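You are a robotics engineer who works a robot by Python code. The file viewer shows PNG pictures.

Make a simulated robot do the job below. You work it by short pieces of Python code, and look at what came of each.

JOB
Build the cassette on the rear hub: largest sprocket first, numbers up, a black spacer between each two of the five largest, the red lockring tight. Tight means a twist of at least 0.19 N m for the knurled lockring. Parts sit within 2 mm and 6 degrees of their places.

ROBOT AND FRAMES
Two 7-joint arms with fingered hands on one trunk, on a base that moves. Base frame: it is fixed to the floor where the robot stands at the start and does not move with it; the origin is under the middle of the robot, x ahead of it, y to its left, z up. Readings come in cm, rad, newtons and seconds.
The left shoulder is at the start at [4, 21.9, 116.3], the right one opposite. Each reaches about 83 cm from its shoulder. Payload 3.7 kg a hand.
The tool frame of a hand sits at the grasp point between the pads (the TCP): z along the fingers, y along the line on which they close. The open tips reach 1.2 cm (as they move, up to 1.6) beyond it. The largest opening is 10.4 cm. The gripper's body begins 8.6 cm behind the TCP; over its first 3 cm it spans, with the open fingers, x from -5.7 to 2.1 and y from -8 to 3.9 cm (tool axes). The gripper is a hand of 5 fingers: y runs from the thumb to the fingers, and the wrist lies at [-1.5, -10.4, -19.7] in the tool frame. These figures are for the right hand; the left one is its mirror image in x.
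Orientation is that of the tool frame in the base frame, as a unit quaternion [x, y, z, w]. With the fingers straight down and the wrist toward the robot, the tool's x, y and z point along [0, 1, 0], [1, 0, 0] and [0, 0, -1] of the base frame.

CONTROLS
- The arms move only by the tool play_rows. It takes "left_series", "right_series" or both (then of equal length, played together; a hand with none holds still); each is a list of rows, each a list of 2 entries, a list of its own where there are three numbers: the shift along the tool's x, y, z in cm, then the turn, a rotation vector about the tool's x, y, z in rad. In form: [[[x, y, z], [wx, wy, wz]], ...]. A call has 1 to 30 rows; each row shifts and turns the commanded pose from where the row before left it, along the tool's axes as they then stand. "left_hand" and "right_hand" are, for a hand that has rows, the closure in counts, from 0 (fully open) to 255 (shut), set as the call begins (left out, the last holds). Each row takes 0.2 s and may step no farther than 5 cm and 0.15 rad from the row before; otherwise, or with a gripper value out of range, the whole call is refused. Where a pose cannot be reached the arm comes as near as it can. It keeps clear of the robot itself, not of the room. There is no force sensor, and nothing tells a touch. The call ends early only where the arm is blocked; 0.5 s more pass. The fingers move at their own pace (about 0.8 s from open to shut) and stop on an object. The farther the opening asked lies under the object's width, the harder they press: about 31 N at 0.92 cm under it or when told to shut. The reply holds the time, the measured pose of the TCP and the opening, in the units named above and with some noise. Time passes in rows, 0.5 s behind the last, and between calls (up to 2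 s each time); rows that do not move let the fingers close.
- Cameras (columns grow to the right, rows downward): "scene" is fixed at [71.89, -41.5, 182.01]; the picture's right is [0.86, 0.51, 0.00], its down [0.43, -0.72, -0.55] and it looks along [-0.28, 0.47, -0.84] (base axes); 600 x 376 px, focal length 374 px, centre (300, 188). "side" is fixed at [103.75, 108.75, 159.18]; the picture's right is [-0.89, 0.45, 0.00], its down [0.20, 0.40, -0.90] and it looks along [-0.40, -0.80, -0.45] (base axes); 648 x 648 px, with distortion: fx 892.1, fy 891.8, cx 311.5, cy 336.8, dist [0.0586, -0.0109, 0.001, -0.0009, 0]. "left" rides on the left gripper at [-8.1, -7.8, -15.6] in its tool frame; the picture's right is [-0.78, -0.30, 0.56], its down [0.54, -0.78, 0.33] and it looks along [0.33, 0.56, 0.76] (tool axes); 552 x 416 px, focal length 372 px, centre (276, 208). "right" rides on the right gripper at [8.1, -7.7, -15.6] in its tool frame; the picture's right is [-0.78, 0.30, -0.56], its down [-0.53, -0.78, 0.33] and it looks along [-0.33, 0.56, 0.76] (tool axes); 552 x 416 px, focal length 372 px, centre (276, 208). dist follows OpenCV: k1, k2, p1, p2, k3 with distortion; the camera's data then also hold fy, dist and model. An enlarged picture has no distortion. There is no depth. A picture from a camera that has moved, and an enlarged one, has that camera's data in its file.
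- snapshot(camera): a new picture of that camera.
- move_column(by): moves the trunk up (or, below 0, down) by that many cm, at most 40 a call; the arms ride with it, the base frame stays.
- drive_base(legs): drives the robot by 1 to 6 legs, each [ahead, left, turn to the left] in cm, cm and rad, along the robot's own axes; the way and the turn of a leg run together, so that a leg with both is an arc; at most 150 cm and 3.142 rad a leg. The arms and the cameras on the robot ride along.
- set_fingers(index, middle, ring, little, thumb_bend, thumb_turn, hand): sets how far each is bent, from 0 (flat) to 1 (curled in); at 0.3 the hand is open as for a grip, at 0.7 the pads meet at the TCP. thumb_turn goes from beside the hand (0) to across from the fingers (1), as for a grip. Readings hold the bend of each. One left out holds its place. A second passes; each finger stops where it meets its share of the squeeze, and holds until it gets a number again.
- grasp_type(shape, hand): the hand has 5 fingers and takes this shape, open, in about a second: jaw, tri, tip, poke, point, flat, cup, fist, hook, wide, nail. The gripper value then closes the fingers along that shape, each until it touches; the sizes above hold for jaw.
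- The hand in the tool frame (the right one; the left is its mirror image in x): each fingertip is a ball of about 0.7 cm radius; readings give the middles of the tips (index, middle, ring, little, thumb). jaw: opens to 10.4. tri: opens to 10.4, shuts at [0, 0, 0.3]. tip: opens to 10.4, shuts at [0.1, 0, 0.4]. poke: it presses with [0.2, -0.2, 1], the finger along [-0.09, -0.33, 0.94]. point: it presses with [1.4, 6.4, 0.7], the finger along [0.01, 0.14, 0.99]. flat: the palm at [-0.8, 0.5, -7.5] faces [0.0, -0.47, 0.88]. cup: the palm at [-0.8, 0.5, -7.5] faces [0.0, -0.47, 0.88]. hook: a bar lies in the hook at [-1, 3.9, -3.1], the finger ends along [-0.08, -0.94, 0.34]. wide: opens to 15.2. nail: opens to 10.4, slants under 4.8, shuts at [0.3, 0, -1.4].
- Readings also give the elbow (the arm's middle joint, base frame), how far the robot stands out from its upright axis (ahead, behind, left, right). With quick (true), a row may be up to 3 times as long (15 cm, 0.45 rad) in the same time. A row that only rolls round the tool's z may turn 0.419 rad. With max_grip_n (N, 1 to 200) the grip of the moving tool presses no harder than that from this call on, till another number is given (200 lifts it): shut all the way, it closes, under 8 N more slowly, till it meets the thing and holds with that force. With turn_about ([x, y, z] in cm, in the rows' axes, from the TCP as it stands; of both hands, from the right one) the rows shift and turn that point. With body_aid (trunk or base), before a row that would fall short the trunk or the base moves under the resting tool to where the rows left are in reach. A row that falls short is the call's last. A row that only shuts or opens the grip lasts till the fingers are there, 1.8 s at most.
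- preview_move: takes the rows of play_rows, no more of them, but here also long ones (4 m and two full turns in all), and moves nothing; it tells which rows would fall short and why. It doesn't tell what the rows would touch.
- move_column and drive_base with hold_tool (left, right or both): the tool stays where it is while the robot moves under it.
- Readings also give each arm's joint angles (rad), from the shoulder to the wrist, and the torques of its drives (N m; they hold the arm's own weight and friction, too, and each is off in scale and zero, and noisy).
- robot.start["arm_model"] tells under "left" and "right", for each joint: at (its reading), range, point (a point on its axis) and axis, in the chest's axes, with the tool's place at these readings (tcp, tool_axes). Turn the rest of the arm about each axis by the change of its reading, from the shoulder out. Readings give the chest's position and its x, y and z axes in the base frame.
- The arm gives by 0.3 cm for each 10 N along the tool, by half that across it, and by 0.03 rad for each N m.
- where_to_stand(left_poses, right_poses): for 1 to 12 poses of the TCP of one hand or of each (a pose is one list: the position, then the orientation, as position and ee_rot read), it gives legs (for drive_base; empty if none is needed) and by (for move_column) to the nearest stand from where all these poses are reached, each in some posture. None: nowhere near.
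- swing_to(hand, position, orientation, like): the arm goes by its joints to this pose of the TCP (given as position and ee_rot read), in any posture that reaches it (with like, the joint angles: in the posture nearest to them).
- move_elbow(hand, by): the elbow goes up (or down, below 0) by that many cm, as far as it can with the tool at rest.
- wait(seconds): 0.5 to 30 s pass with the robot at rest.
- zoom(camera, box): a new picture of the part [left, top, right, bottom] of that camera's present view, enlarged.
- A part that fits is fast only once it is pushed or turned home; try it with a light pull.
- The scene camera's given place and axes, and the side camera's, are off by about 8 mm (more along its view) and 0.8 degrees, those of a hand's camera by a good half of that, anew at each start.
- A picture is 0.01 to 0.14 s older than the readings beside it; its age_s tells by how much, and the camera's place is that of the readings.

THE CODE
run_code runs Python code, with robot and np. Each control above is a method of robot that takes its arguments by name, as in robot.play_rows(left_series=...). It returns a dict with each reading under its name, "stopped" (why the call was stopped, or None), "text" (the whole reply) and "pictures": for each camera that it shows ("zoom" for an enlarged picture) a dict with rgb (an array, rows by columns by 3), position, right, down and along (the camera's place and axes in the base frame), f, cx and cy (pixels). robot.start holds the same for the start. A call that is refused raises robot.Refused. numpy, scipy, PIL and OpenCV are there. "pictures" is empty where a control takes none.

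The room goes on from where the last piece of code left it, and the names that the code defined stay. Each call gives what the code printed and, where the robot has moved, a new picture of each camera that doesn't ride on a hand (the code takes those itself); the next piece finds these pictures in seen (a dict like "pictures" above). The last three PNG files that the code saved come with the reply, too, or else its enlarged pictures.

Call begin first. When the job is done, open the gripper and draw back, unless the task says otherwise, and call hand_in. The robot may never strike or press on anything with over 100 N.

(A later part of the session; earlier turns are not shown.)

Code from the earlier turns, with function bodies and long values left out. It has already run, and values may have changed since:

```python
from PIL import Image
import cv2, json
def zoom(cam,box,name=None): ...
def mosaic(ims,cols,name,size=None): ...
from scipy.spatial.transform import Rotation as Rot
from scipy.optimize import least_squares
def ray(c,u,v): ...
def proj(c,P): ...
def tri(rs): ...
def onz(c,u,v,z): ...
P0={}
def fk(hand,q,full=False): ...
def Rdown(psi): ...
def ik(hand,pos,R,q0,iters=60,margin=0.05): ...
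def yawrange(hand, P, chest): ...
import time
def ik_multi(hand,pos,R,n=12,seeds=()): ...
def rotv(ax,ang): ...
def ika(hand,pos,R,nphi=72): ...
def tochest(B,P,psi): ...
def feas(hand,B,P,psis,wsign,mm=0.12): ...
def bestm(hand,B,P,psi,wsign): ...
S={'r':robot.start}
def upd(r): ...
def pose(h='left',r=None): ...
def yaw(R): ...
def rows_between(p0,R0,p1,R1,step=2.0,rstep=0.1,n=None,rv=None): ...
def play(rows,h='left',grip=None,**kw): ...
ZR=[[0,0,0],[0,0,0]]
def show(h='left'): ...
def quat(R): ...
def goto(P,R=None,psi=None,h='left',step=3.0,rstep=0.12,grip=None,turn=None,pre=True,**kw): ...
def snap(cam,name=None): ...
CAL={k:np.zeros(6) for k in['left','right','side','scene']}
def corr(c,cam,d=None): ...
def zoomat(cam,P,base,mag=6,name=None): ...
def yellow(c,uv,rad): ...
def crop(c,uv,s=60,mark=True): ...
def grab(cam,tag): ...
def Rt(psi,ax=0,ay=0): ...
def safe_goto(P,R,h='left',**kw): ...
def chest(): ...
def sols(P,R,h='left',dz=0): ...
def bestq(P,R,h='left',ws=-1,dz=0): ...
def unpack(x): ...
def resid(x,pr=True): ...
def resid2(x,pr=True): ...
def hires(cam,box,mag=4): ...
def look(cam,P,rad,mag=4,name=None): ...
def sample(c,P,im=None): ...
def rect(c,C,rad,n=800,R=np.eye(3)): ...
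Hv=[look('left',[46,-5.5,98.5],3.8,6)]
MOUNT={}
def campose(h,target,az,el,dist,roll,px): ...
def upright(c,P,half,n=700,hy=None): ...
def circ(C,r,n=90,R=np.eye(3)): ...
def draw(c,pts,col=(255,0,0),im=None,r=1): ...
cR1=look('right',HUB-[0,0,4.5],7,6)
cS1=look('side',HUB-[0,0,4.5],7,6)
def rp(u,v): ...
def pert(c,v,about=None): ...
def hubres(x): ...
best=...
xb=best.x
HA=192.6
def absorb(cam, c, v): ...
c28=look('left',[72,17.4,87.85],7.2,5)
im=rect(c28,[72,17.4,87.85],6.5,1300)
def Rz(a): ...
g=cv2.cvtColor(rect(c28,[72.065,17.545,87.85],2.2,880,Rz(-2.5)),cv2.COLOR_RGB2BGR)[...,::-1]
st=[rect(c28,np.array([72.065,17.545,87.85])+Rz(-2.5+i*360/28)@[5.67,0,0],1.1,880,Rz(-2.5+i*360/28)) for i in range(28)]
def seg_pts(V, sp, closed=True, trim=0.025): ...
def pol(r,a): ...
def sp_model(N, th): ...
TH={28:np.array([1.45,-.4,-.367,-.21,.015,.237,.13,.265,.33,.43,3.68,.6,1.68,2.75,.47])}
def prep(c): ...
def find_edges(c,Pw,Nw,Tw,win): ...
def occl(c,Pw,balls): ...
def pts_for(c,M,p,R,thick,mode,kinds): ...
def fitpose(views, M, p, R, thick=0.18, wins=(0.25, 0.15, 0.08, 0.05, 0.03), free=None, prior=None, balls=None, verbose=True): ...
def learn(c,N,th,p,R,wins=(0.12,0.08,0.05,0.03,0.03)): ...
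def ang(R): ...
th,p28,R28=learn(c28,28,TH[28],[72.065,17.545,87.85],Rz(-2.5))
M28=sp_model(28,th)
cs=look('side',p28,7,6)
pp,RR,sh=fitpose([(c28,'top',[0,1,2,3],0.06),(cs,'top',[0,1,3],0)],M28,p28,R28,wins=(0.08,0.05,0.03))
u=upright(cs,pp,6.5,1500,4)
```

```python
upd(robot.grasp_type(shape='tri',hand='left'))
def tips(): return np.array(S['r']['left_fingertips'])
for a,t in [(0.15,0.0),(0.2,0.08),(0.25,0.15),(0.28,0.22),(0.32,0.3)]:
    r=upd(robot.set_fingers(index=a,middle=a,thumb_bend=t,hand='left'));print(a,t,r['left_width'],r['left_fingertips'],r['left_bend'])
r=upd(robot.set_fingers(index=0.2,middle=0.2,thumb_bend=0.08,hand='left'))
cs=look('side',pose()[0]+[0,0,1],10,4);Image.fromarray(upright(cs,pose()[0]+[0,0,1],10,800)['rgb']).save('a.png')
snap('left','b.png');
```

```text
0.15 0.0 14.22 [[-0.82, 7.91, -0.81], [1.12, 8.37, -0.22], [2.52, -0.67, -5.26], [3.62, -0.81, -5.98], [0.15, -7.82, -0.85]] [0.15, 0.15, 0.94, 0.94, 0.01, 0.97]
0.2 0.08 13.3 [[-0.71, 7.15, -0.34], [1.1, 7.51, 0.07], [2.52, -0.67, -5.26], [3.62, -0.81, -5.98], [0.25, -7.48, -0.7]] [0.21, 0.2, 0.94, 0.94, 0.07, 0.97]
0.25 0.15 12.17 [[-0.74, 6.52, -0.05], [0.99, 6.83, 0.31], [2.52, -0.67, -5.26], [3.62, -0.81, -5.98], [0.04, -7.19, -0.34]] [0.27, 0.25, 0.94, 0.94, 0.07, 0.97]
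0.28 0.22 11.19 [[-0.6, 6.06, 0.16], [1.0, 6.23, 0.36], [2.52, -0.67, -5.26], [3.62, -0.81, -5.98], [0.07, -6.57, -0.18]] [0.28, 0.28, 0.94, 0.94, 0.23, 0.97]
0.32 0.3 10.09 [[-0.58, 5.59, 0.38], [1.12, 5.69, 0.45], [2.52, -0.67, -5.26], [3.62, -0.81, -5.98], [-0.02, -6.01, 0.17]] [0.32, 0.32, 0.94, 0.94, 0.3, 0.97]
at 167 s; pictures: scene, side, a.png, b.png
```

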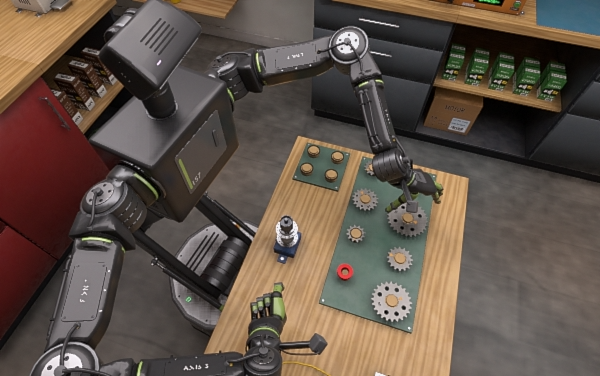

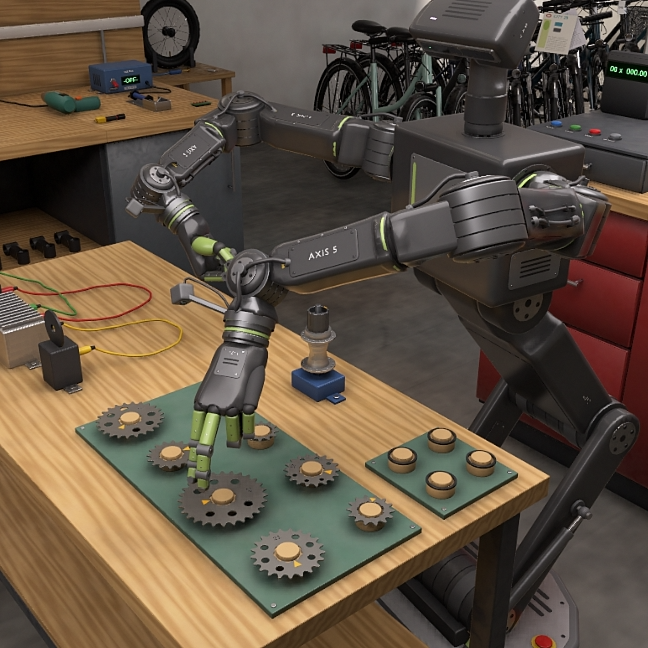

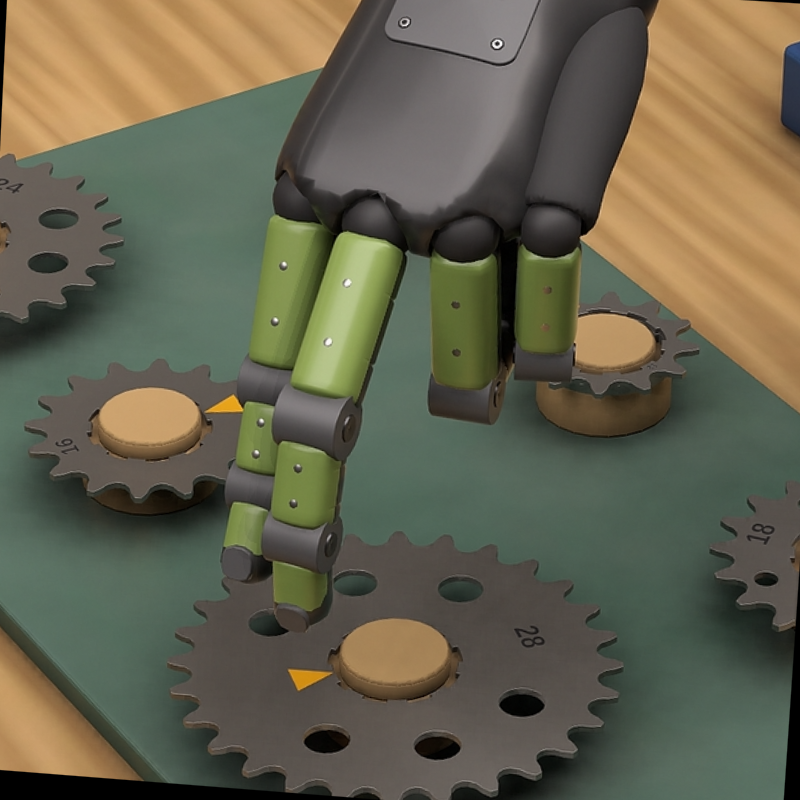

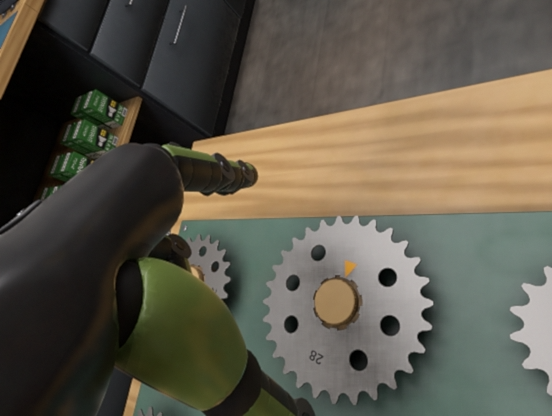

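```python
def servo(P,R,n=4,tol=0.025,rtol=0.002,h='left',gain=1.0,verbose=False):
    for i in range(n):
        p,Rm=pose(h);e=np.array(P)-p;rv=Rot.from_matrix(R@Rm.T).as_rotvec()
        if verbose: print('  err',e.round(3),rv.round(4))
        if np.linalg.norm(e)<tol and np.linalg.norm(rv)<rtol: break
        play(rows_between(p,Rm,p+gain*e,Rot.from_rotvec(gain*rv).as_matrix()@Rm,1.0,0.05)+[ZR],h)
    p,Rm=pose(h);return np.array(P)-p,Rot.from_matrix(R@Rm.T).as_rotvec()
upd(robot.grasp_type(shape='wide',hand='left'))
Rg=Rt(35);Pg=np.array([p28[0],p28[1],87.61])-0.5*Rg[:,0]
goto(Pg+[0,0,3],Rg,grip=25);print(servo(Pg+[0,0,3],Rg,verbose=True))
goto(Pg,Rg,step=0.7);print(servo(Pg,Rg,verbose=True));show();print(tips())
def view(cam,P,half,hy=None,n=900,mag=5):
    c=look(cam,P,max(half,hy or half)*1.1,mag);return upright(c,P,half,n,hy)
Image.fromarray(view('side',p28,9,6,1100)['rgb']).save('a.png');snap('left','b.png');
```

```text
err [ 0.18  -0.091  0.02 ] [-0.0009 -0.0018  0.0022]
  err [-0.11   0.109 -0.23 ] [ 0.0027  0.0009 -0.0013]
  err [0.06  0.029 0.06 ] [ 0.0027  0.0009 -0.0013]
  err [-0.12  -0.101 -0.07 ] [-0.007   0.0082  0.0005]
(array([-0.1003908 , -0.08059427, -0.12      ]), array([ 0.00085043, -0.00269723,  0.00045592]))
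  err [-0.16  -0.151  0.09 ] [-0.0027 -0.0009 -0.0022]
  err [ 0.08   0.119 -0.19 ] [0.0054 0.0017 0.0005]
  err [0.02  0.019 0.17 ] [-0.0028 -0.0053  0.0005]
  err [ 0.11  -0.111 -0.01 ] [ 0.0035 -0.0018  0.0005]
(array([ 0.0496092 ,  0.15940573, -0.19      ]), array([7.29648953e-05, 4.47105700e-03, 4.55920669e-04]))
left p [72.3  16.97 87.8 ] yaw 34.97 z [ 4.5e-03 -1.0e-04 -1.0e+00] w 13.73 q [ 1.77  0.48 -2.18  1.5   1.07 -1.1   1.79] elb [ 44.  30. 121.]
[[-0.63  7.49 -0.92]
 [ 1.01  7.46 -0.68]
 [ 2.79  7.57 -1.12]
 [ 4.48  7.11 -2.95]
 [ 0.03 -7.73 -0.75]]
at 175 s; pictures: scene, side, a.png, b.png
```

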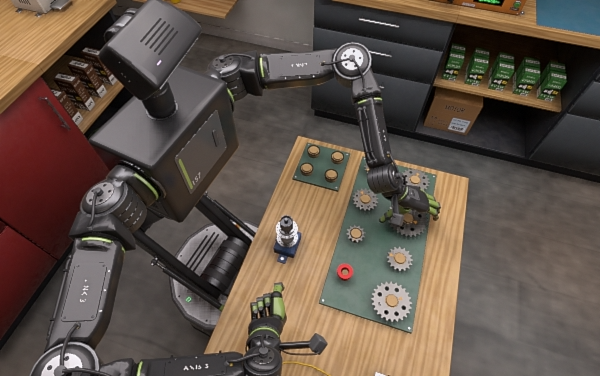

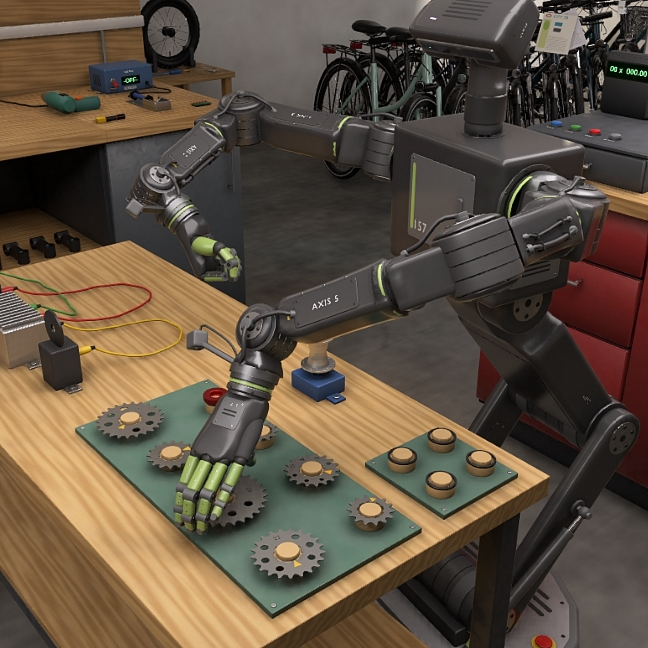

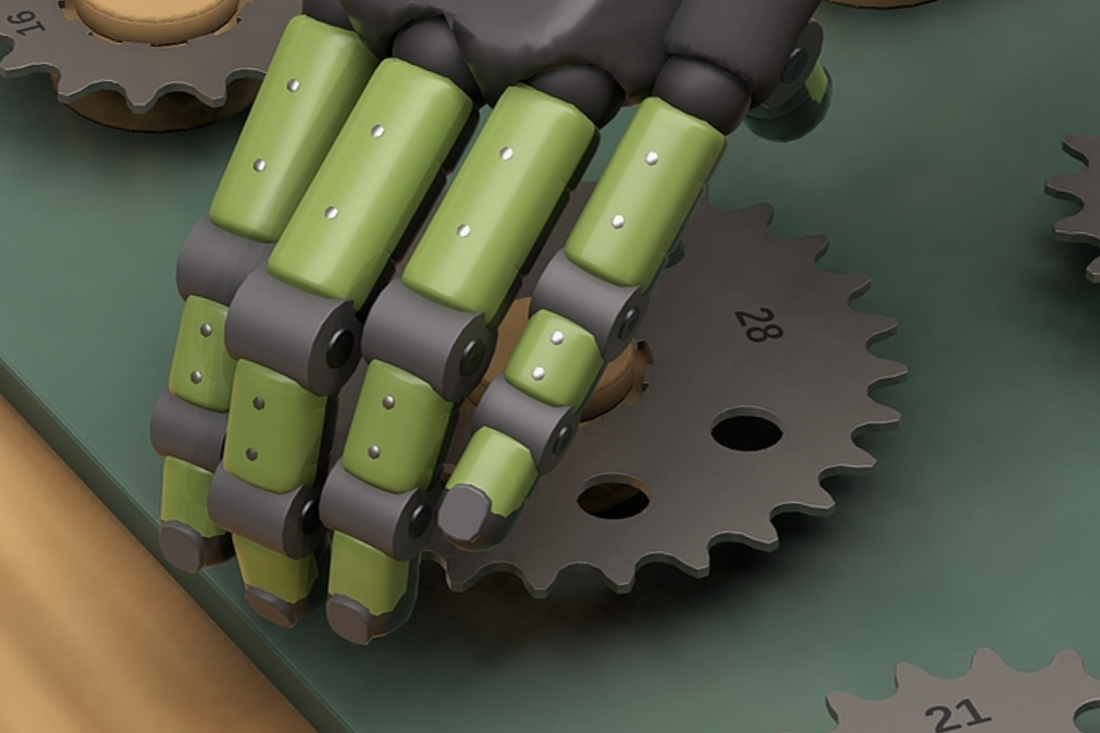

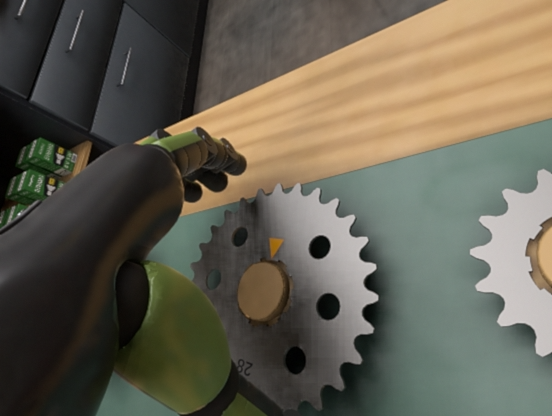

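```python
def step(d,rv=(0,0,0),n=1,z=0,h='left',**kw):
    p,R=pose(h);return play(rows_between(p,R,p+np.array(d,float),Rot.from_rotvec(rv).as_matrix()@R,n=n)+[ZR]*z,h,**kw)
step([0,0,4],n=4)
def log(t):
    p,R=pose();print(t,(p-Pg).round(2),Rot.from_matrix(R@Rg.T).as_rotvec().round(4),np.round(S['r']['left_joint angles'],3),S['r']['chest position'])
log('up')
for i in range(3): upd(robot.wait(seconds=1));log('wait')
for i in range(3): play([ZR]);log('zero')
for i in range(5): step([0.05,0,0]);log('+x')
for i in range(5): step([-0.05,0,0]);log('-x')
for i in range(5): step([0,0,-0.05]);log('-z')
for i in range(3): upd(robot.wait(seconds=1));log('wait')
```

```text
up [ 0.03 -0.03  4.05] [-0.0001 -0.0045 -0.0005] [ 1.836  0.51  -2.136  1.531  1.126 -1.161  1.728] [14.03, -7.64, 116.22]
wait [ 0.01 -0.05  4.05] [-0.0001 -0.0045 -0.0005] [ 1.836  0.51  -2.136  1.531  1.126 -1.162  1.73 ] [14.04, -7.63, 116.22]
wait [ 0.01 -0.06  4.05] [-0.0001 -0.0045 -0.0005] [ 1.836  0.51  -2.136  1.531  1.126 -1.162  1.73 ] [14.04, -7.63, 116.22]
wait [ 0.01 -0.05  4.05] [-0.0001 -0.0045 -0.0005] [ 1.836  0.51  -2.136  1.531  1.126 -1.162  1.73 ] [14.04, -7.63, 116.22]
zero [ 0.01 -0.05  4.05] [-0.0001 -0.0045 -0.0005] [ 1.836  0.51  -2.136  1.531  1.126 -1.162  1.73 ] [14.04, -7.63, 116.22]
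zero [ 0.01 -0.05  4.05] [-0.0001 -0.0045 -0.0005] [ 1.836  0.51  -2.136  1.531  1.126 -1.162  1.73 ] [14.04, -7.63, 116.22]
zero [ 0.01 -0.05  4.05] [-0.0001 -0.0045 -0.0005] [ 1.836  0.51  -2.136  1.531  1.126 -1.162  1.73 ] [14.04, -7.63, 116.22]
+x [ 0.07 -0.01  4.05] [-0.0001 -0.0045 -0.0005] [ 1.834  0.51  -2.136  1.529  1.127 -1.161  1.726] [14.04, -7.63, 116.22]
+x [ 0.3  -0.12  4.14] [-0.0001 -0.0045 -0.0005] [ 1.833  0.504 -2.135  1.517  1.129 -1.159  1.721] [14.05, -7.63, 116.22]
+x [ 0.29 -0.13  4.14] [-0.0001 -0.0045 -0.0005] [ 1.833  0.504 -2.135  1.518  1.129 -1.159  1.723] [14.04, -7.63, 116.22]
+x [ 0.35 -0.13  4.01] [-0.0001 -0.0045 -0.0005] [ 1.831  0.501 -2.133  1.513  1.131 -1.159  1.719] [14.05, -7.63, 116.22]
+x [ 0.3  -0.1   4.13] [-0.0001 -0.0045 -0.0005] [ 1.831  0.503 -2.133  1.515  1.129 -1.161  1.721] [14.04, -7.62, 116.22]
-x [ 0.31 -0.1   4.14] [-0.0001 -0.0045 -0.0005] [ 1.831  0.503 -2.133  1.515  1.129 -1.161  1.721] [14.05, -7.63, 116.22]
-x [ 0.34 -0.13  3.99] [-0.0001 -0.0045 -0.0005] [ 1.829  0.503 -2.133  1.515  1.127 -1.159  1.723] [14.04, -7.63, 116.22]
-x [ 0.2  -0.1   3.93] [-0.0001 -0.0045 -0.0005] [ 1.829  0.504 -2.133  1.52   1.126 -1.159  1.724] [14.04, -7.63, 116.22]
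-x [ 0.2  -0.09  3.94] [-0.0001 -0.0045 -0.0005] [ 1.829  0.504 -2.135  1.52   1.126 -1.159  1.724] [14.04, -7.63, 116.22]
-x [ 0.05 -0.03  4.13] [-0.0001 -0.0045 -0.0005] [ 1.833  0.508 -2.133  1.525  1.126 -1.162  1.724] [14.04, -7.62, 116.22]
-z [0.14 0.03 3.93] [-0.0001 -0.0045 -0.0005] [ 1.831  0.508 -2.133  1.527  1.124 -1.162  1.728] [14.04, -7.63, 116.22]
-z [-0.07 -0.12  3.82] [-0.0001 -0.0045 -0.0005] [ 1.831  0.51  -2.135  1.531  1.122 -1.162  1.73 ] [14.04, -7.63, 116.22]
-z [ 0.06 -0.06  3.83] [-0.0001 -0.0045 -0.0005] [ 1.829  0.508 -2.133  1.527  1.122 -1.162  1.73 ] [14.05, -7.63, 116.22]
-z [ 0.05 -0.04  3.81] [-0.0001 -0.0045 -0.0005] [ 1.829  0.508 -2.133  1.527  1.121 -1.161  1.73 ] [14.04, -7.62, 116.22]
-z [ 0.05 -0.04  3.81] [-0.0001 -0.0045 -0.0005] [ 1.829  0.508 -2.133  1.527  1.121 -1.161  1.73 ] [14.04, -7.63, 116.22]
wait [ 0.05 -0.04  3.82] [-0.0001 -0.0045 -0.0005] [ 1.829  0.508 -2.133  1.527  1.121 -1.161  1.73 ] [14.04, -7.63, 116.22]
wait [ 0.05 -0.04  3.82] [-0.0001 -0.0045 -0.0005] [ 1.829  0.508 -2.133  1.527  1.121 -1.161  1.73 ] [14.04, -7.63, 116.22]
wait [ 0.05 -0.04  3.82] [-0.0001 -0.0045 -0.0005] [ 1.829  0.508 -2.133  1.527  1.121 -1.161  1.73 ] [14.04, -7.63, 116.22]
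at 190 s; pictures: scene, side
```

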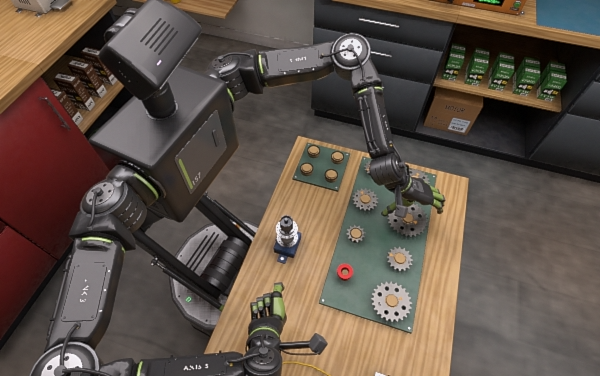

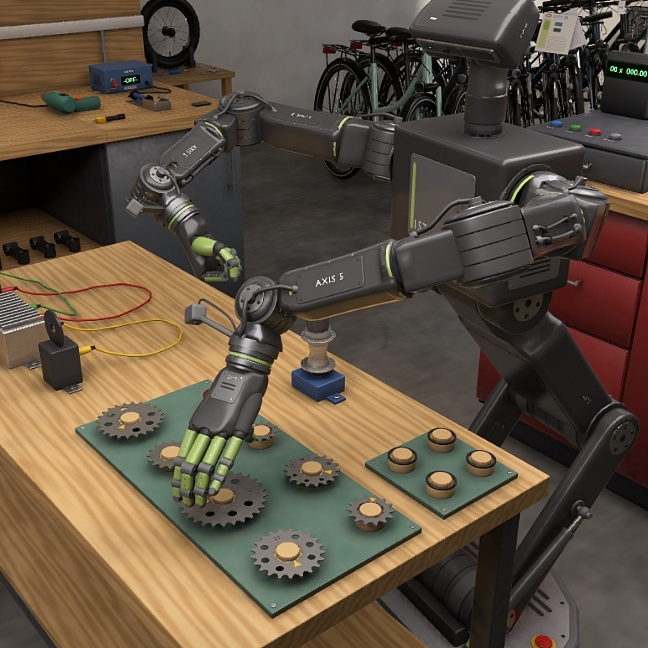

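```python
def truepose():
    c=look('left',p28,6.5,2.2);p,R,_=fitpose([(c,'top',[0,1,3],0)],M28,p28,R28,wins=(0.2,0.1,0.05),verbose=False)
    pt,Rm=pose()
    # tool from the camera's own pose
    Rc=np.stack([c['right'],c['down'],c['along']],1)
    D=R28@R.T;pt2=p28+D@(pt-p)
    return pt,pt2,Rot.from_matrix(D@Rc).as_matrix()
t0=time.time();_,_,Rc0=truepose();print(time.time()-t0)
def log(t):
    a,b,Rc=truepose();print('%6s'%t,'read',(a-Pg).round(2),'true',(b-Pg).round(2),'diff',(b-a).round(2),'rot',Rot.from_matrix(Rc@Rc0.T).as_rotvec().round(4))
log('0');log('0')
for i in range(4): step([0.05,0,0]);log('+x')
for i in range(4): step([-0.05,0,0]);log('-x')
for i in range(4): step([0,0,-0.2],n=2);log('-z.2')
for i in range(2): step([0,0,0.4],n=8);log('+z.4s')
for i in range(2): step([0,0,-0.4],n=8);log('-z.4s')
for b_ in [-0.3,-0.3,-0.3,0.9]: upd(robot.move_column(by=b_));log('col%.1f'%b_)
```

```text
2.4100987911224365
     0 read [ 0.05 -0.04  3.82] true [ 0.   -0.06  3.87] diff [-0.05 -0.02  0.05] rot [-0. -0. -0.]
     0 read [ 0.05 -0.04  3.82] true [ 0.   -0.06  3.87] diff [-0.05 -0.02  0.05] rot [-0.     -0.0001 -0.    ]
    +x read [ 0.05 -0.04  3.82] true [ 0.   -0.06  3.87] diff [-0.05 -0.02  0.05] rot [ 0.0001  0.     -0.0001]
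    +x read [ 0.05 -0.04  3.82] true [ 0.   -0.06  3.87] diff [-0.05 -0.02  0.05] rot [-0.      0.0001  0.    ]
    +x read [ 0.11 -0.04  3.95] true [ 0.13 -0.06  3.96] diff [ 0.02 -0.02  0.01] rot [ 0.0005  0.0003 -0.0005]
    +x read [ 0.1  -0.02  3.95] true [ 0.12 -0.01  3.96] diff [0.02 0.01 0.01] rot [-0.0001  0.     -0.0001]
    -x read [ 0.1  -0.02  3.95] true [ 0.12 -0.01  3.96] diff [0.02 0.01 0.01] rot [-0.0001 -0.0003 -0.    ]
    -x read [ 0.08 -0.04  3.95] true [ 0.12 -0.01  3.96] diff [0.04 0.02 0.01] rot [-0.     -0.      0.0001]
    -x read [ 0.05 -0.15  3.93] true [-0.   -0.21  3.92] diff [-0.05 -0.06 -0.01] rot [-0.0005  0.0003  0.0001]
    -x read [ 0.03 -0.17  3.93] true [-0.03 -0.23  3.92] diff [-0.06 -0.06 -0.01] rot [-0.0002 -0.     -0.    ]
  -z.2 read [0.   0.   3.73] true [-0.02 -0.05  3.76] diff [-0.02 -0.05  0.03] rot [-0.0001 -0.0001 -0.0006]
  -z.2 read [ 0.1  -0.04  3.3 ] true [ 0.05 -0.04  3.31] diff [-0.05 -0.    0.01] rot [ 0.0002 -0.0001  0.0003]
  -z.2 read [ 0.08 -0.14  3.29] true [ 0.13 -0.16  3.34] diff [ 0.05 -0.02  0.05] rot [-0.0002 -0.0005 -0.0001]
  -z.2 read [-0.03 -0.28  3.06] true [ 0.02 -0.37  3.14] diff [ 0.05 -0.09  0.08] rot [-0.0005 -0.0007 -0.0004]
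 +z.4s read [-0.04 -0.02  3.43] true [-0.1  -0.08  3.37] diff [-0.06 -0.06 -0.06] rot [-0.0004  0.0001 -0.0001]
 +z.4s read [ 0.01 -0.08  3.67] true [-0.07 -0.06  3.65] diff [-0.08  0.02 -0.02] rot [0.0004 0.0001 0.0001]
 -z.4s read [-0.07 -0.11  3.53] true [-0.11 -0.11  3.44] diff [-0.04 -0.   -0.09] rot [ 0.     -0.0001 -0.0004]
 -z.4s read [ 0.06 -0.11  2.95] true [-0.01 -0.12  3.16] diff [-0.07 -0.01  0.21] rot [-0.0004 -0.0011 -0.0002]
col-0.3 read [-0.02 -0.23  2.78] true [ 0.03 -0.23  2.72] diff [ 0.05 -0.01 -0.06] rot [-0.0003 -0.0004 -0.0008]
col-0.3 read [-0.04 -0.27  2.39] true [-0.13 -0.09  2.34] diff [-0.09  0.18 -0.05] rot [ 0.0003 -0.0001 -0.    ]
col-0.3 read [-0.14 -0.14  2.13] true [-0.2  -0.17  2.06] diff [-0.06 -0.03 -0.07] rot [-0.0001  0.0003 -0.0002]
col0.9 read [-0.04 -0.16  3.04] true [ 0.01 -0.32  3.13] diff [ 0.05 -0.16  0.09] rot [-0.0004 -0.0002 -0.0005]
at 206 s; pictures: scene, side, 410_zoom.png, 413_zoom.png, 414_zoom.png
```

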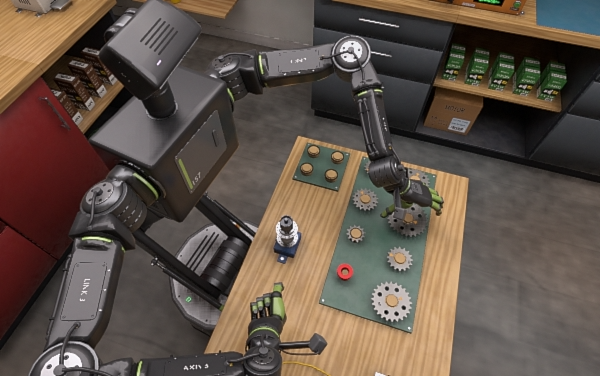

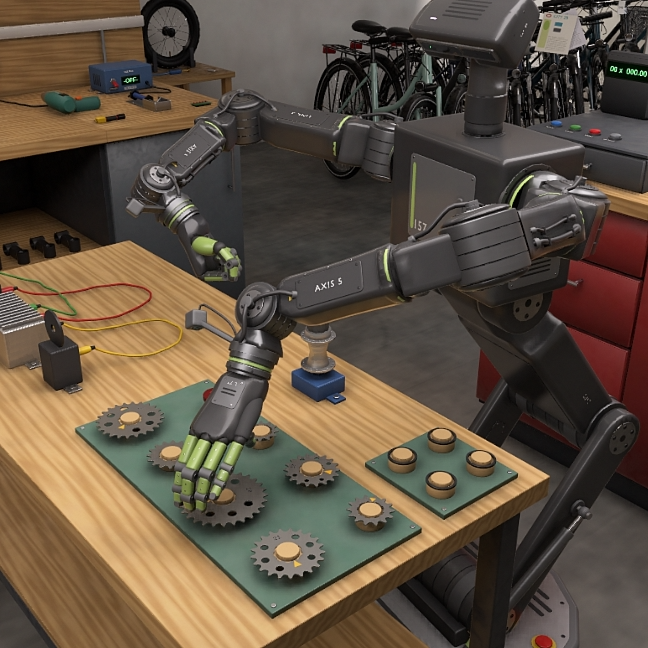

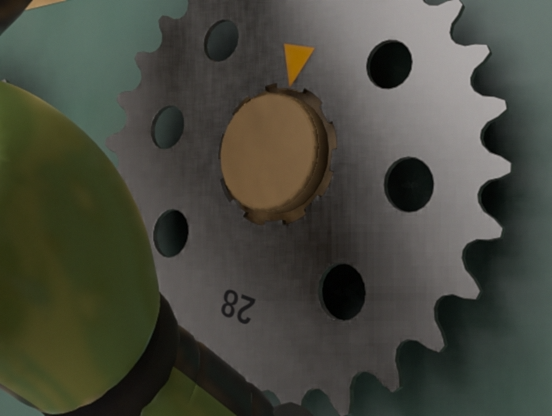

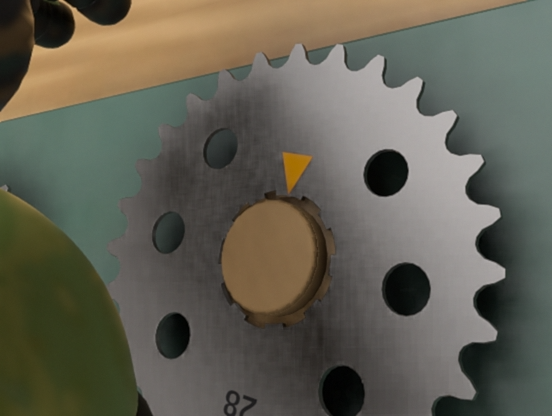

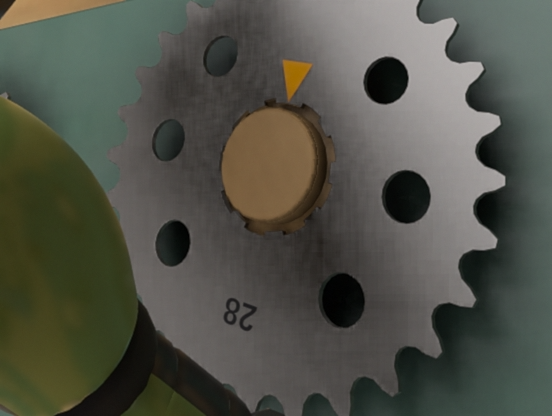

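```python
CMD={}
def resync(h='left'):
    p,R=pose(h);CMD[h]=[p.copy(),R.copy(),1,1]
resync('left');resync('right')
def mv(rows,h='left',grip=None,contact=False,**kw):
    p,R,npos,nrot=CMD[h];p0,R0=p.copy(),R.copy()
    for s,w in rows: p=p+R@np.array(s);R=R@Rot.from_rotvec(w).as_matrix()
    r=play(rows,h,grip,**kw);pm,Rm=pose(h)
    rv=Rot.from_matrix(Rm@R.T).as_rotvec()
    if r.get('stopped') or (not contact and (np.linalg.norm(pm-p)>0.7 or np.linalg.norm(rv)>0.04)):
        print('resync; off by',(pm-p).round(2),rv.round(3));resync(h);return r
    if not contact:
        if np.linalg.norm(p-p0)>0.12: npos=min(npos+1,6);p=p+(pm-p)/npos
        if np.linalg.norm(Rot.from_matrix(R@R0.T).as_rotvec())>0.01: nrot=min(nrot+1,6);R=Rot.from_rotvec(rv/nrot).as_matrix()@R
    CMD[h]=[p,R,npos,nrot];return r
def go(P=None,R=None,h='left',step=3.0,rstep=0.12,turn=None,n=None,z=0,**kw):
    p0,R0=CMD[h][:2];P=p0 if P is None else np.array(P,float);R=R0 if R is None else R
    if turn is None: rows=rows_between(p0,R0,P,R,step,rstep,n=n)
    else:
        res=Rot.from_matrix(R@(Rz(turn)@R0).T).as_rotvec();rv=np.array([0,0,np.radians(turn)+res[2]])
        rows=rows_between(p0,R0,P,R,step,rstep,rv=rv)
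    return mv(rows+[ZR]*z,h,**kw)
def rel(d,rv=(0,0,0),h='left',**kw):
    p0,R0=CMD[h][:2];return go(p0+np.array(d,float),Rot.from_rotvec(rv).as_matrix()@R0,h,**kw)
mc=corr(dict(position=MOUNT['left'][0],right=MOUNT['left'][1][:,0],down=MOUNT['left'][1][:,1],along=MOUNT['left'][1][:,2]),'left')
MC=(mc['position'],np.stack([mc['right'],mc['down'],mc['along']],1))
def toolfromcam(c):
    Rc=np.stack([c['right'],c['down'],c['along']],1);R=Rc@MC[1].T;return c['position']-R@MC[0],R
def handballs(pt,Rtl):
    tp=tips();B=[]
    for i,base in((0,[-0.9,4.5,-6]),(1,[1,4.5,-6]),(4,[-0.5,-5.5,-7])):
        for s in np.linspace(0,1,8): B.append((pt+Rtl@(tp[i]*(1-s)+s*np.array(base)),0.95+0.6*s))
    return B
def intool(M,p,R,rad,mag=3,wins=(0.25,0.15,0.08,0.05,0.03),kinds=[0,1,3],name=None):
    c=look('left',p,rad,mag);pt,Rtl=toolfromcam(c)
    p2,R2,_=fitpose([(c,'top',kinds,0)],M,p,R,wins=wins,balls=handballs(pt,Rtl))
    if name: Image.fromarray(draw(c,p2+M[0]@R2.T)).save(name)
    return Rtl.T@(p2-pt),Rtl.T@R2,p2,R2,c
def tilt(Rl): return np.degrees([Rl[0,2],Rl[1,2]]).round(2)
go(Pg+[0,0,2],Rg);go(Pg+[0,0,1],Rg);go(Pg,Rg,step=0.5)
pl,Rl,_,_,_=intool(M28,p28,R28,6.5,name='a.png');print(pl.round(3),tilt(Rl));show()
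```

```text
fit n [394] med mm [0.036] shifts [[-0.0, -0.0, -0.0]]
[ 0.597 -0.039 -0.242] [-0.03  0.29]
left p [72.36 17.12 87.64] yaw 34.97 z [ 2.7e-03  8.0e-04 -1.0e+00] w 13.73 q [ 1.75  0.49 -2.15  1.5   1.06 -1.12  1.77] elb [ 43.  30. 120.]
at 208 s; pictures: scene, side, a.png
```

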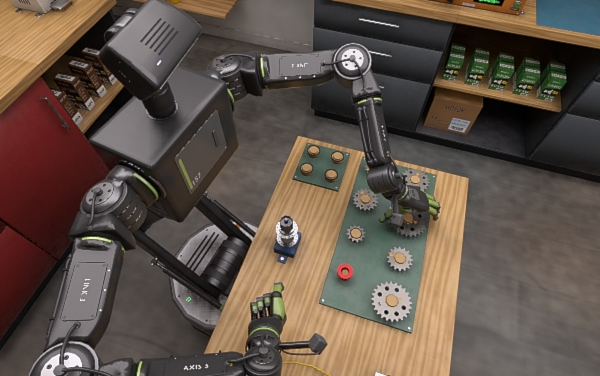

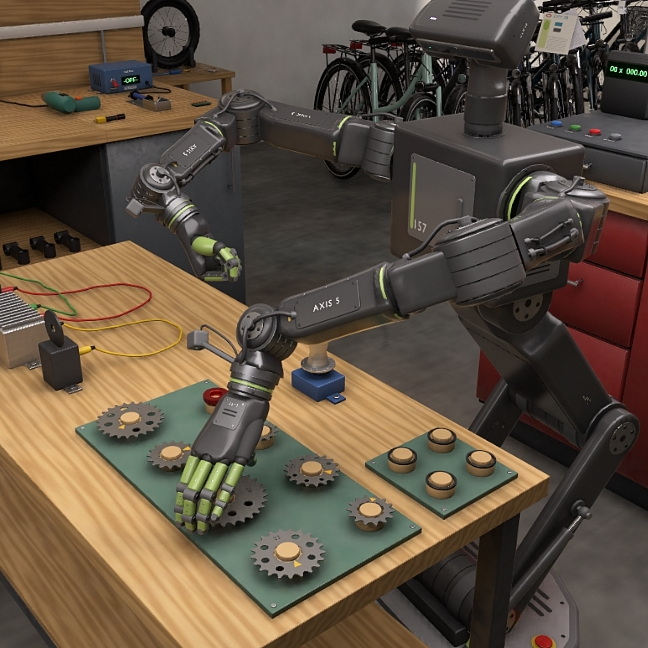

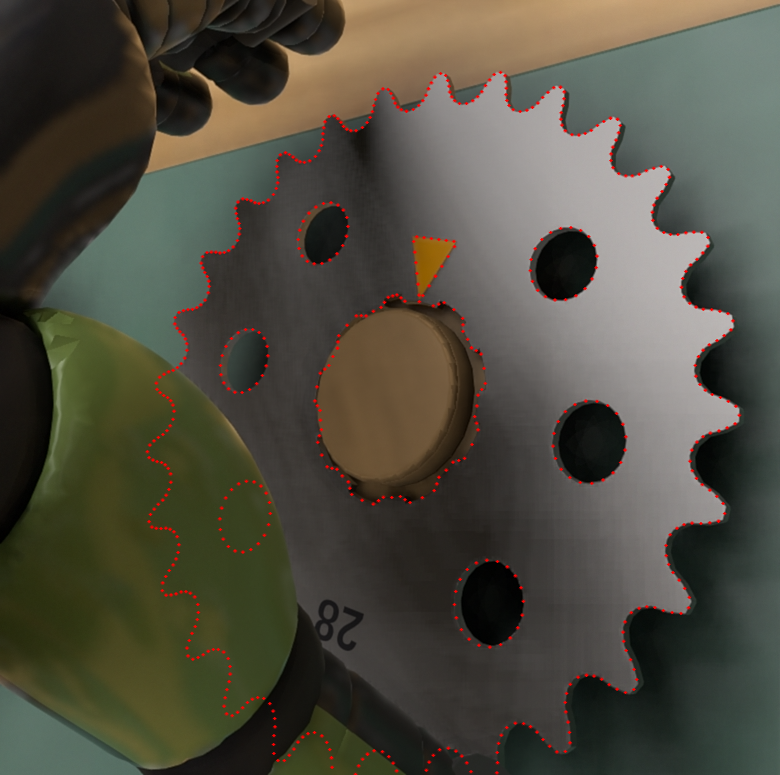

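```python
r=mv([ZR],grip=255,contact=True,max_grip_n=6);print(r['left_width'],tips().tolist())
r=mv([ZR]*3,grip=255,contact=True,max_grip_n=18);print(r['left_width'],tips().tolist());print(r['text'][:200])
pl,Rl,p_,R_,_=intool(M28,p28,R28,6.5,name='a.png');print(pl.round(3),tilt(Rl),p_,ang(R_));show()
```

```text
10.86 [[-0.53, 6.11, 0.16], [1.11, 6.24, 0.31], [2.84, 5.82, -0.09], [4.34, 5.39, -1.62], [0.0, -6.34, 0.02]]
10.92 [[-0.58, 6.09, 0.23], [1.1, 6.05, 0.3], [2.73, 5.7, 0.0], [4.34, 5.39, -1.62], [0.0, -6.45, -0.08]]
clock: 210.9
left_position: [72.42, 17.15, 87.96]
left_ee_rot: [0.462, 0.887, 0.0, 0.003]
left_width: 10.92
left_shape: wide
left_bend: [0.29, 0.29, 0.32, 0.34, 0.38, 0.97]
left_fingertips: [[-0.58, 6
fit n [344] med mm [0.035] shifts [[-0.0, -0.0, 0.0]]
[ 0.612 -0.318  0.065] [-0.33 -0.5 ] [71.90681034 17.49354036 87.78937722] -2.394221521054216
left p [72.42 17.15 87.96] yaw 34.97 z [ 0.0053 -0.0028 -1.    ] w 10.92 q [ 1.75  0.49 -2.14  1.5   1.06 -1.12  1.77] elb [ 43.  30. 121.]
at 211 s; pictures: scene, side, a.png
```

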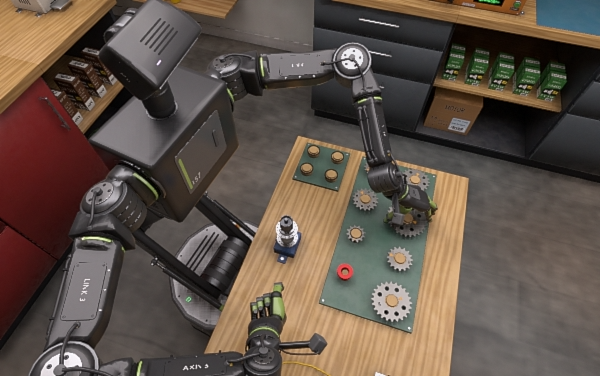

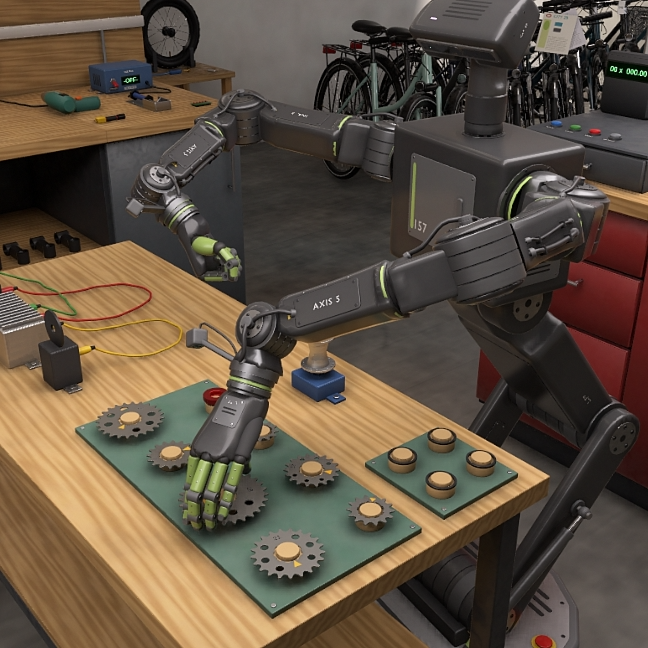

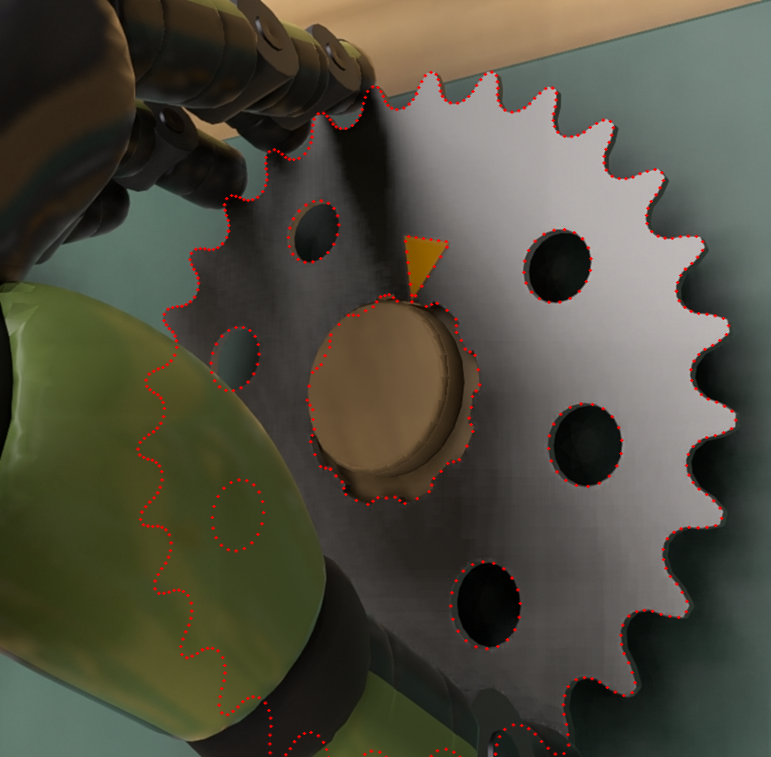

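```python
def track(M,rad,**kw):
    global pl,Rl
    pt,Rtl=pose();pl,Rl,p_,R_,c=intool(M,pt+Rtl@pl,Rtl@Rl,rad,**kw)
    print('in tool',pl.round(3),'tilt',tilt(Rl),'world',p_.round(3),'ang %.2f'%ang(R_),'wtilt',tilt(R_),'w',S['r']['left_width']);return p_,R_,c
rel([0,0,0.6],step=0.15,contact=True);track(M28,6.5)
rel([0,0,1.5],step=0.3);track(M28,6.5,name='a.png');print(tips().tolist())
Image.fromarray(view('side',pose()[0],9,6,1100)['rgb']).save('b.png')
```

```text
fit n [329] med mm [0.038] shifts [[-0.0, -0.0, 0.0]]
in tool [ 0.485 -0.266  0.612] tilt [-0.24  0.95] world [71.941 17.52  87.795] ang -2.49 wtilt [0.5  0.23] w 10.57
fit n [133] med mm [0.101] shifts [[-0.0, 0.0, -0.0]]
in tool [ 0.381 -0.326  1.13 ] tilt [-8.23 -5.1 ] world [71.995 17.505 88.675] ang -2.32 wtilt [ 0.41 -9.75] w 6.87
[[-0.53, 3.75, 0.43], [1.15, 3.6, 0.42], [2.66, 4.11, 0.08], [4.29, 3.41, -1.15], [0.09, -4.44, 0.32]]
at 216 s; pictures: scene, side, a.png, b.png
```

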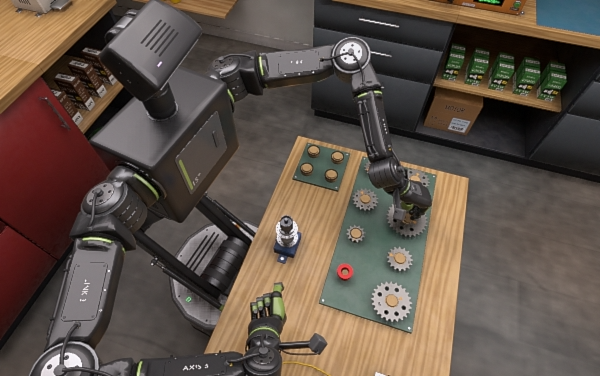

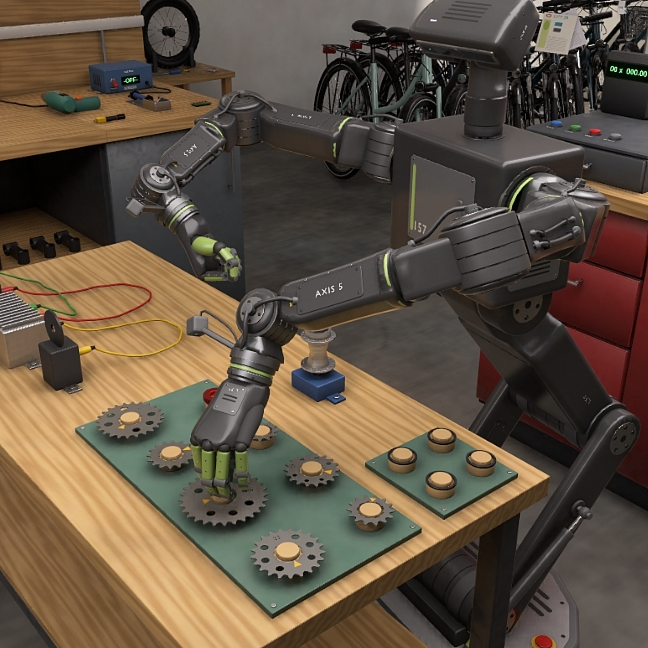

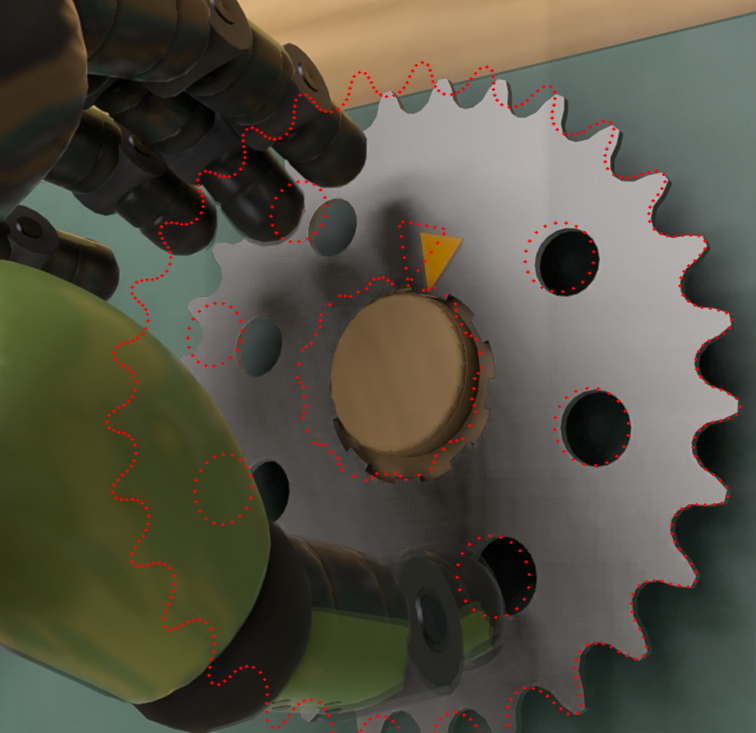

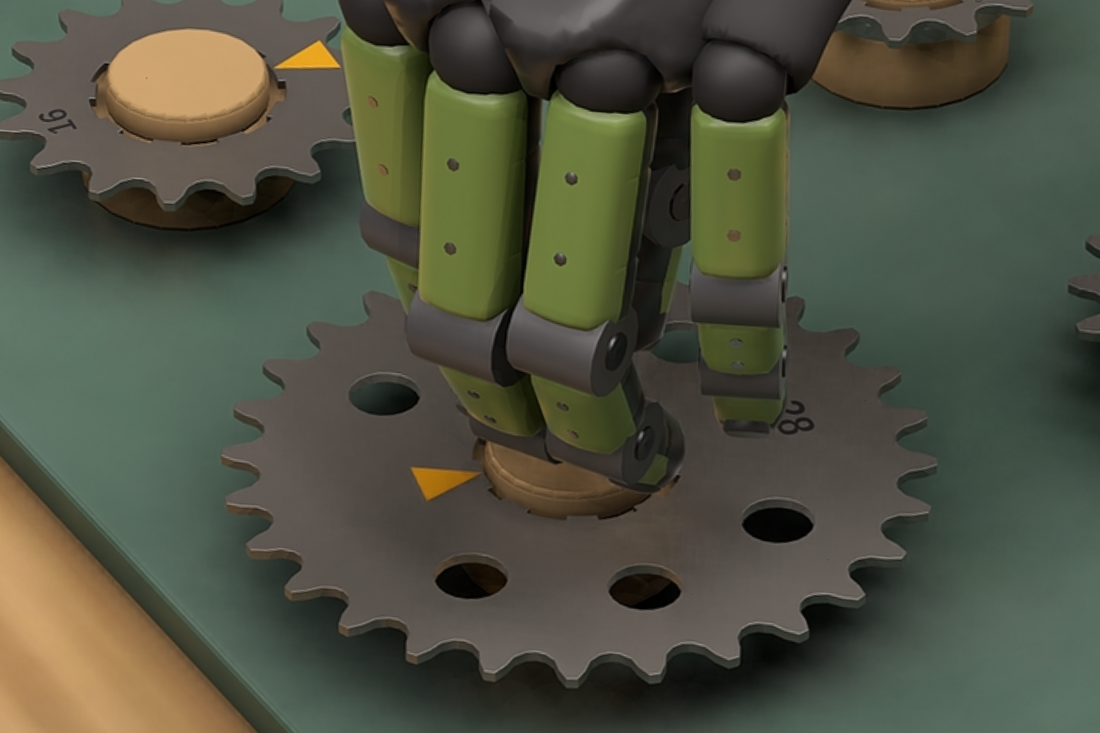

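```python
rel([0,0,3],step=1);go([68,15,100],Rt(-24),grip=57,max_grip_n=18)
ims=[]
def prof():
    pt,Rtl=pose();c=look('side',pt+[0,0,2],9.5,5)
    g=np.arange(1400);X,Y=np.meshgrid((g+.5-700)/80,(np.arange(640)+.5)/80-6.5)
    im=sample(c,pt-X[...,None]*Rtl[:,1]+Y[...,None]*Rtl[:,2]).copy()
    im=(255*(im/255.)**0.7).astype(np.uint8)
    for i in(0,1,4):
        t=tips()[i];cv2.circle(im,(int(700-t[1]*80),int((t[2]+6.5)*80)),56,(255,0,0),1)
    cv2.line(im,(0,520),(1400,520),(0,255,255),1);return im
mv([ZR]*3,grip=57);print(S['r']['left_width'],tips().tolist());ims.append(prof())
upd(robot.set_fingers(index=0.27,middle=0.27,ring=0.9,little=0.9,thumb_bend=0.22,hand='left'));print(S['r']['left_width'],tips().tolist());ims.append(prof())
mosaic(ims,1,'a.png');snap('left','b.png');
```

```text
11.77 [[-0.53, 6.55, -0.1], [1.14, 6.61, 0.01], [2.75, 6.54, -0.32], [4.33, 6.41, -2.35], [0.0, -6.62, -0.21]]
11.36 [[-0.76, 6.22, 0.09], [1.04, 6.39, 0.39], [3.05, 3.02, 0.1], [4.97, 3.3, -1.03], [0.14, -6.55, -0.02]]
at 221 s; pictures: scene, side, a.png, b.png
```

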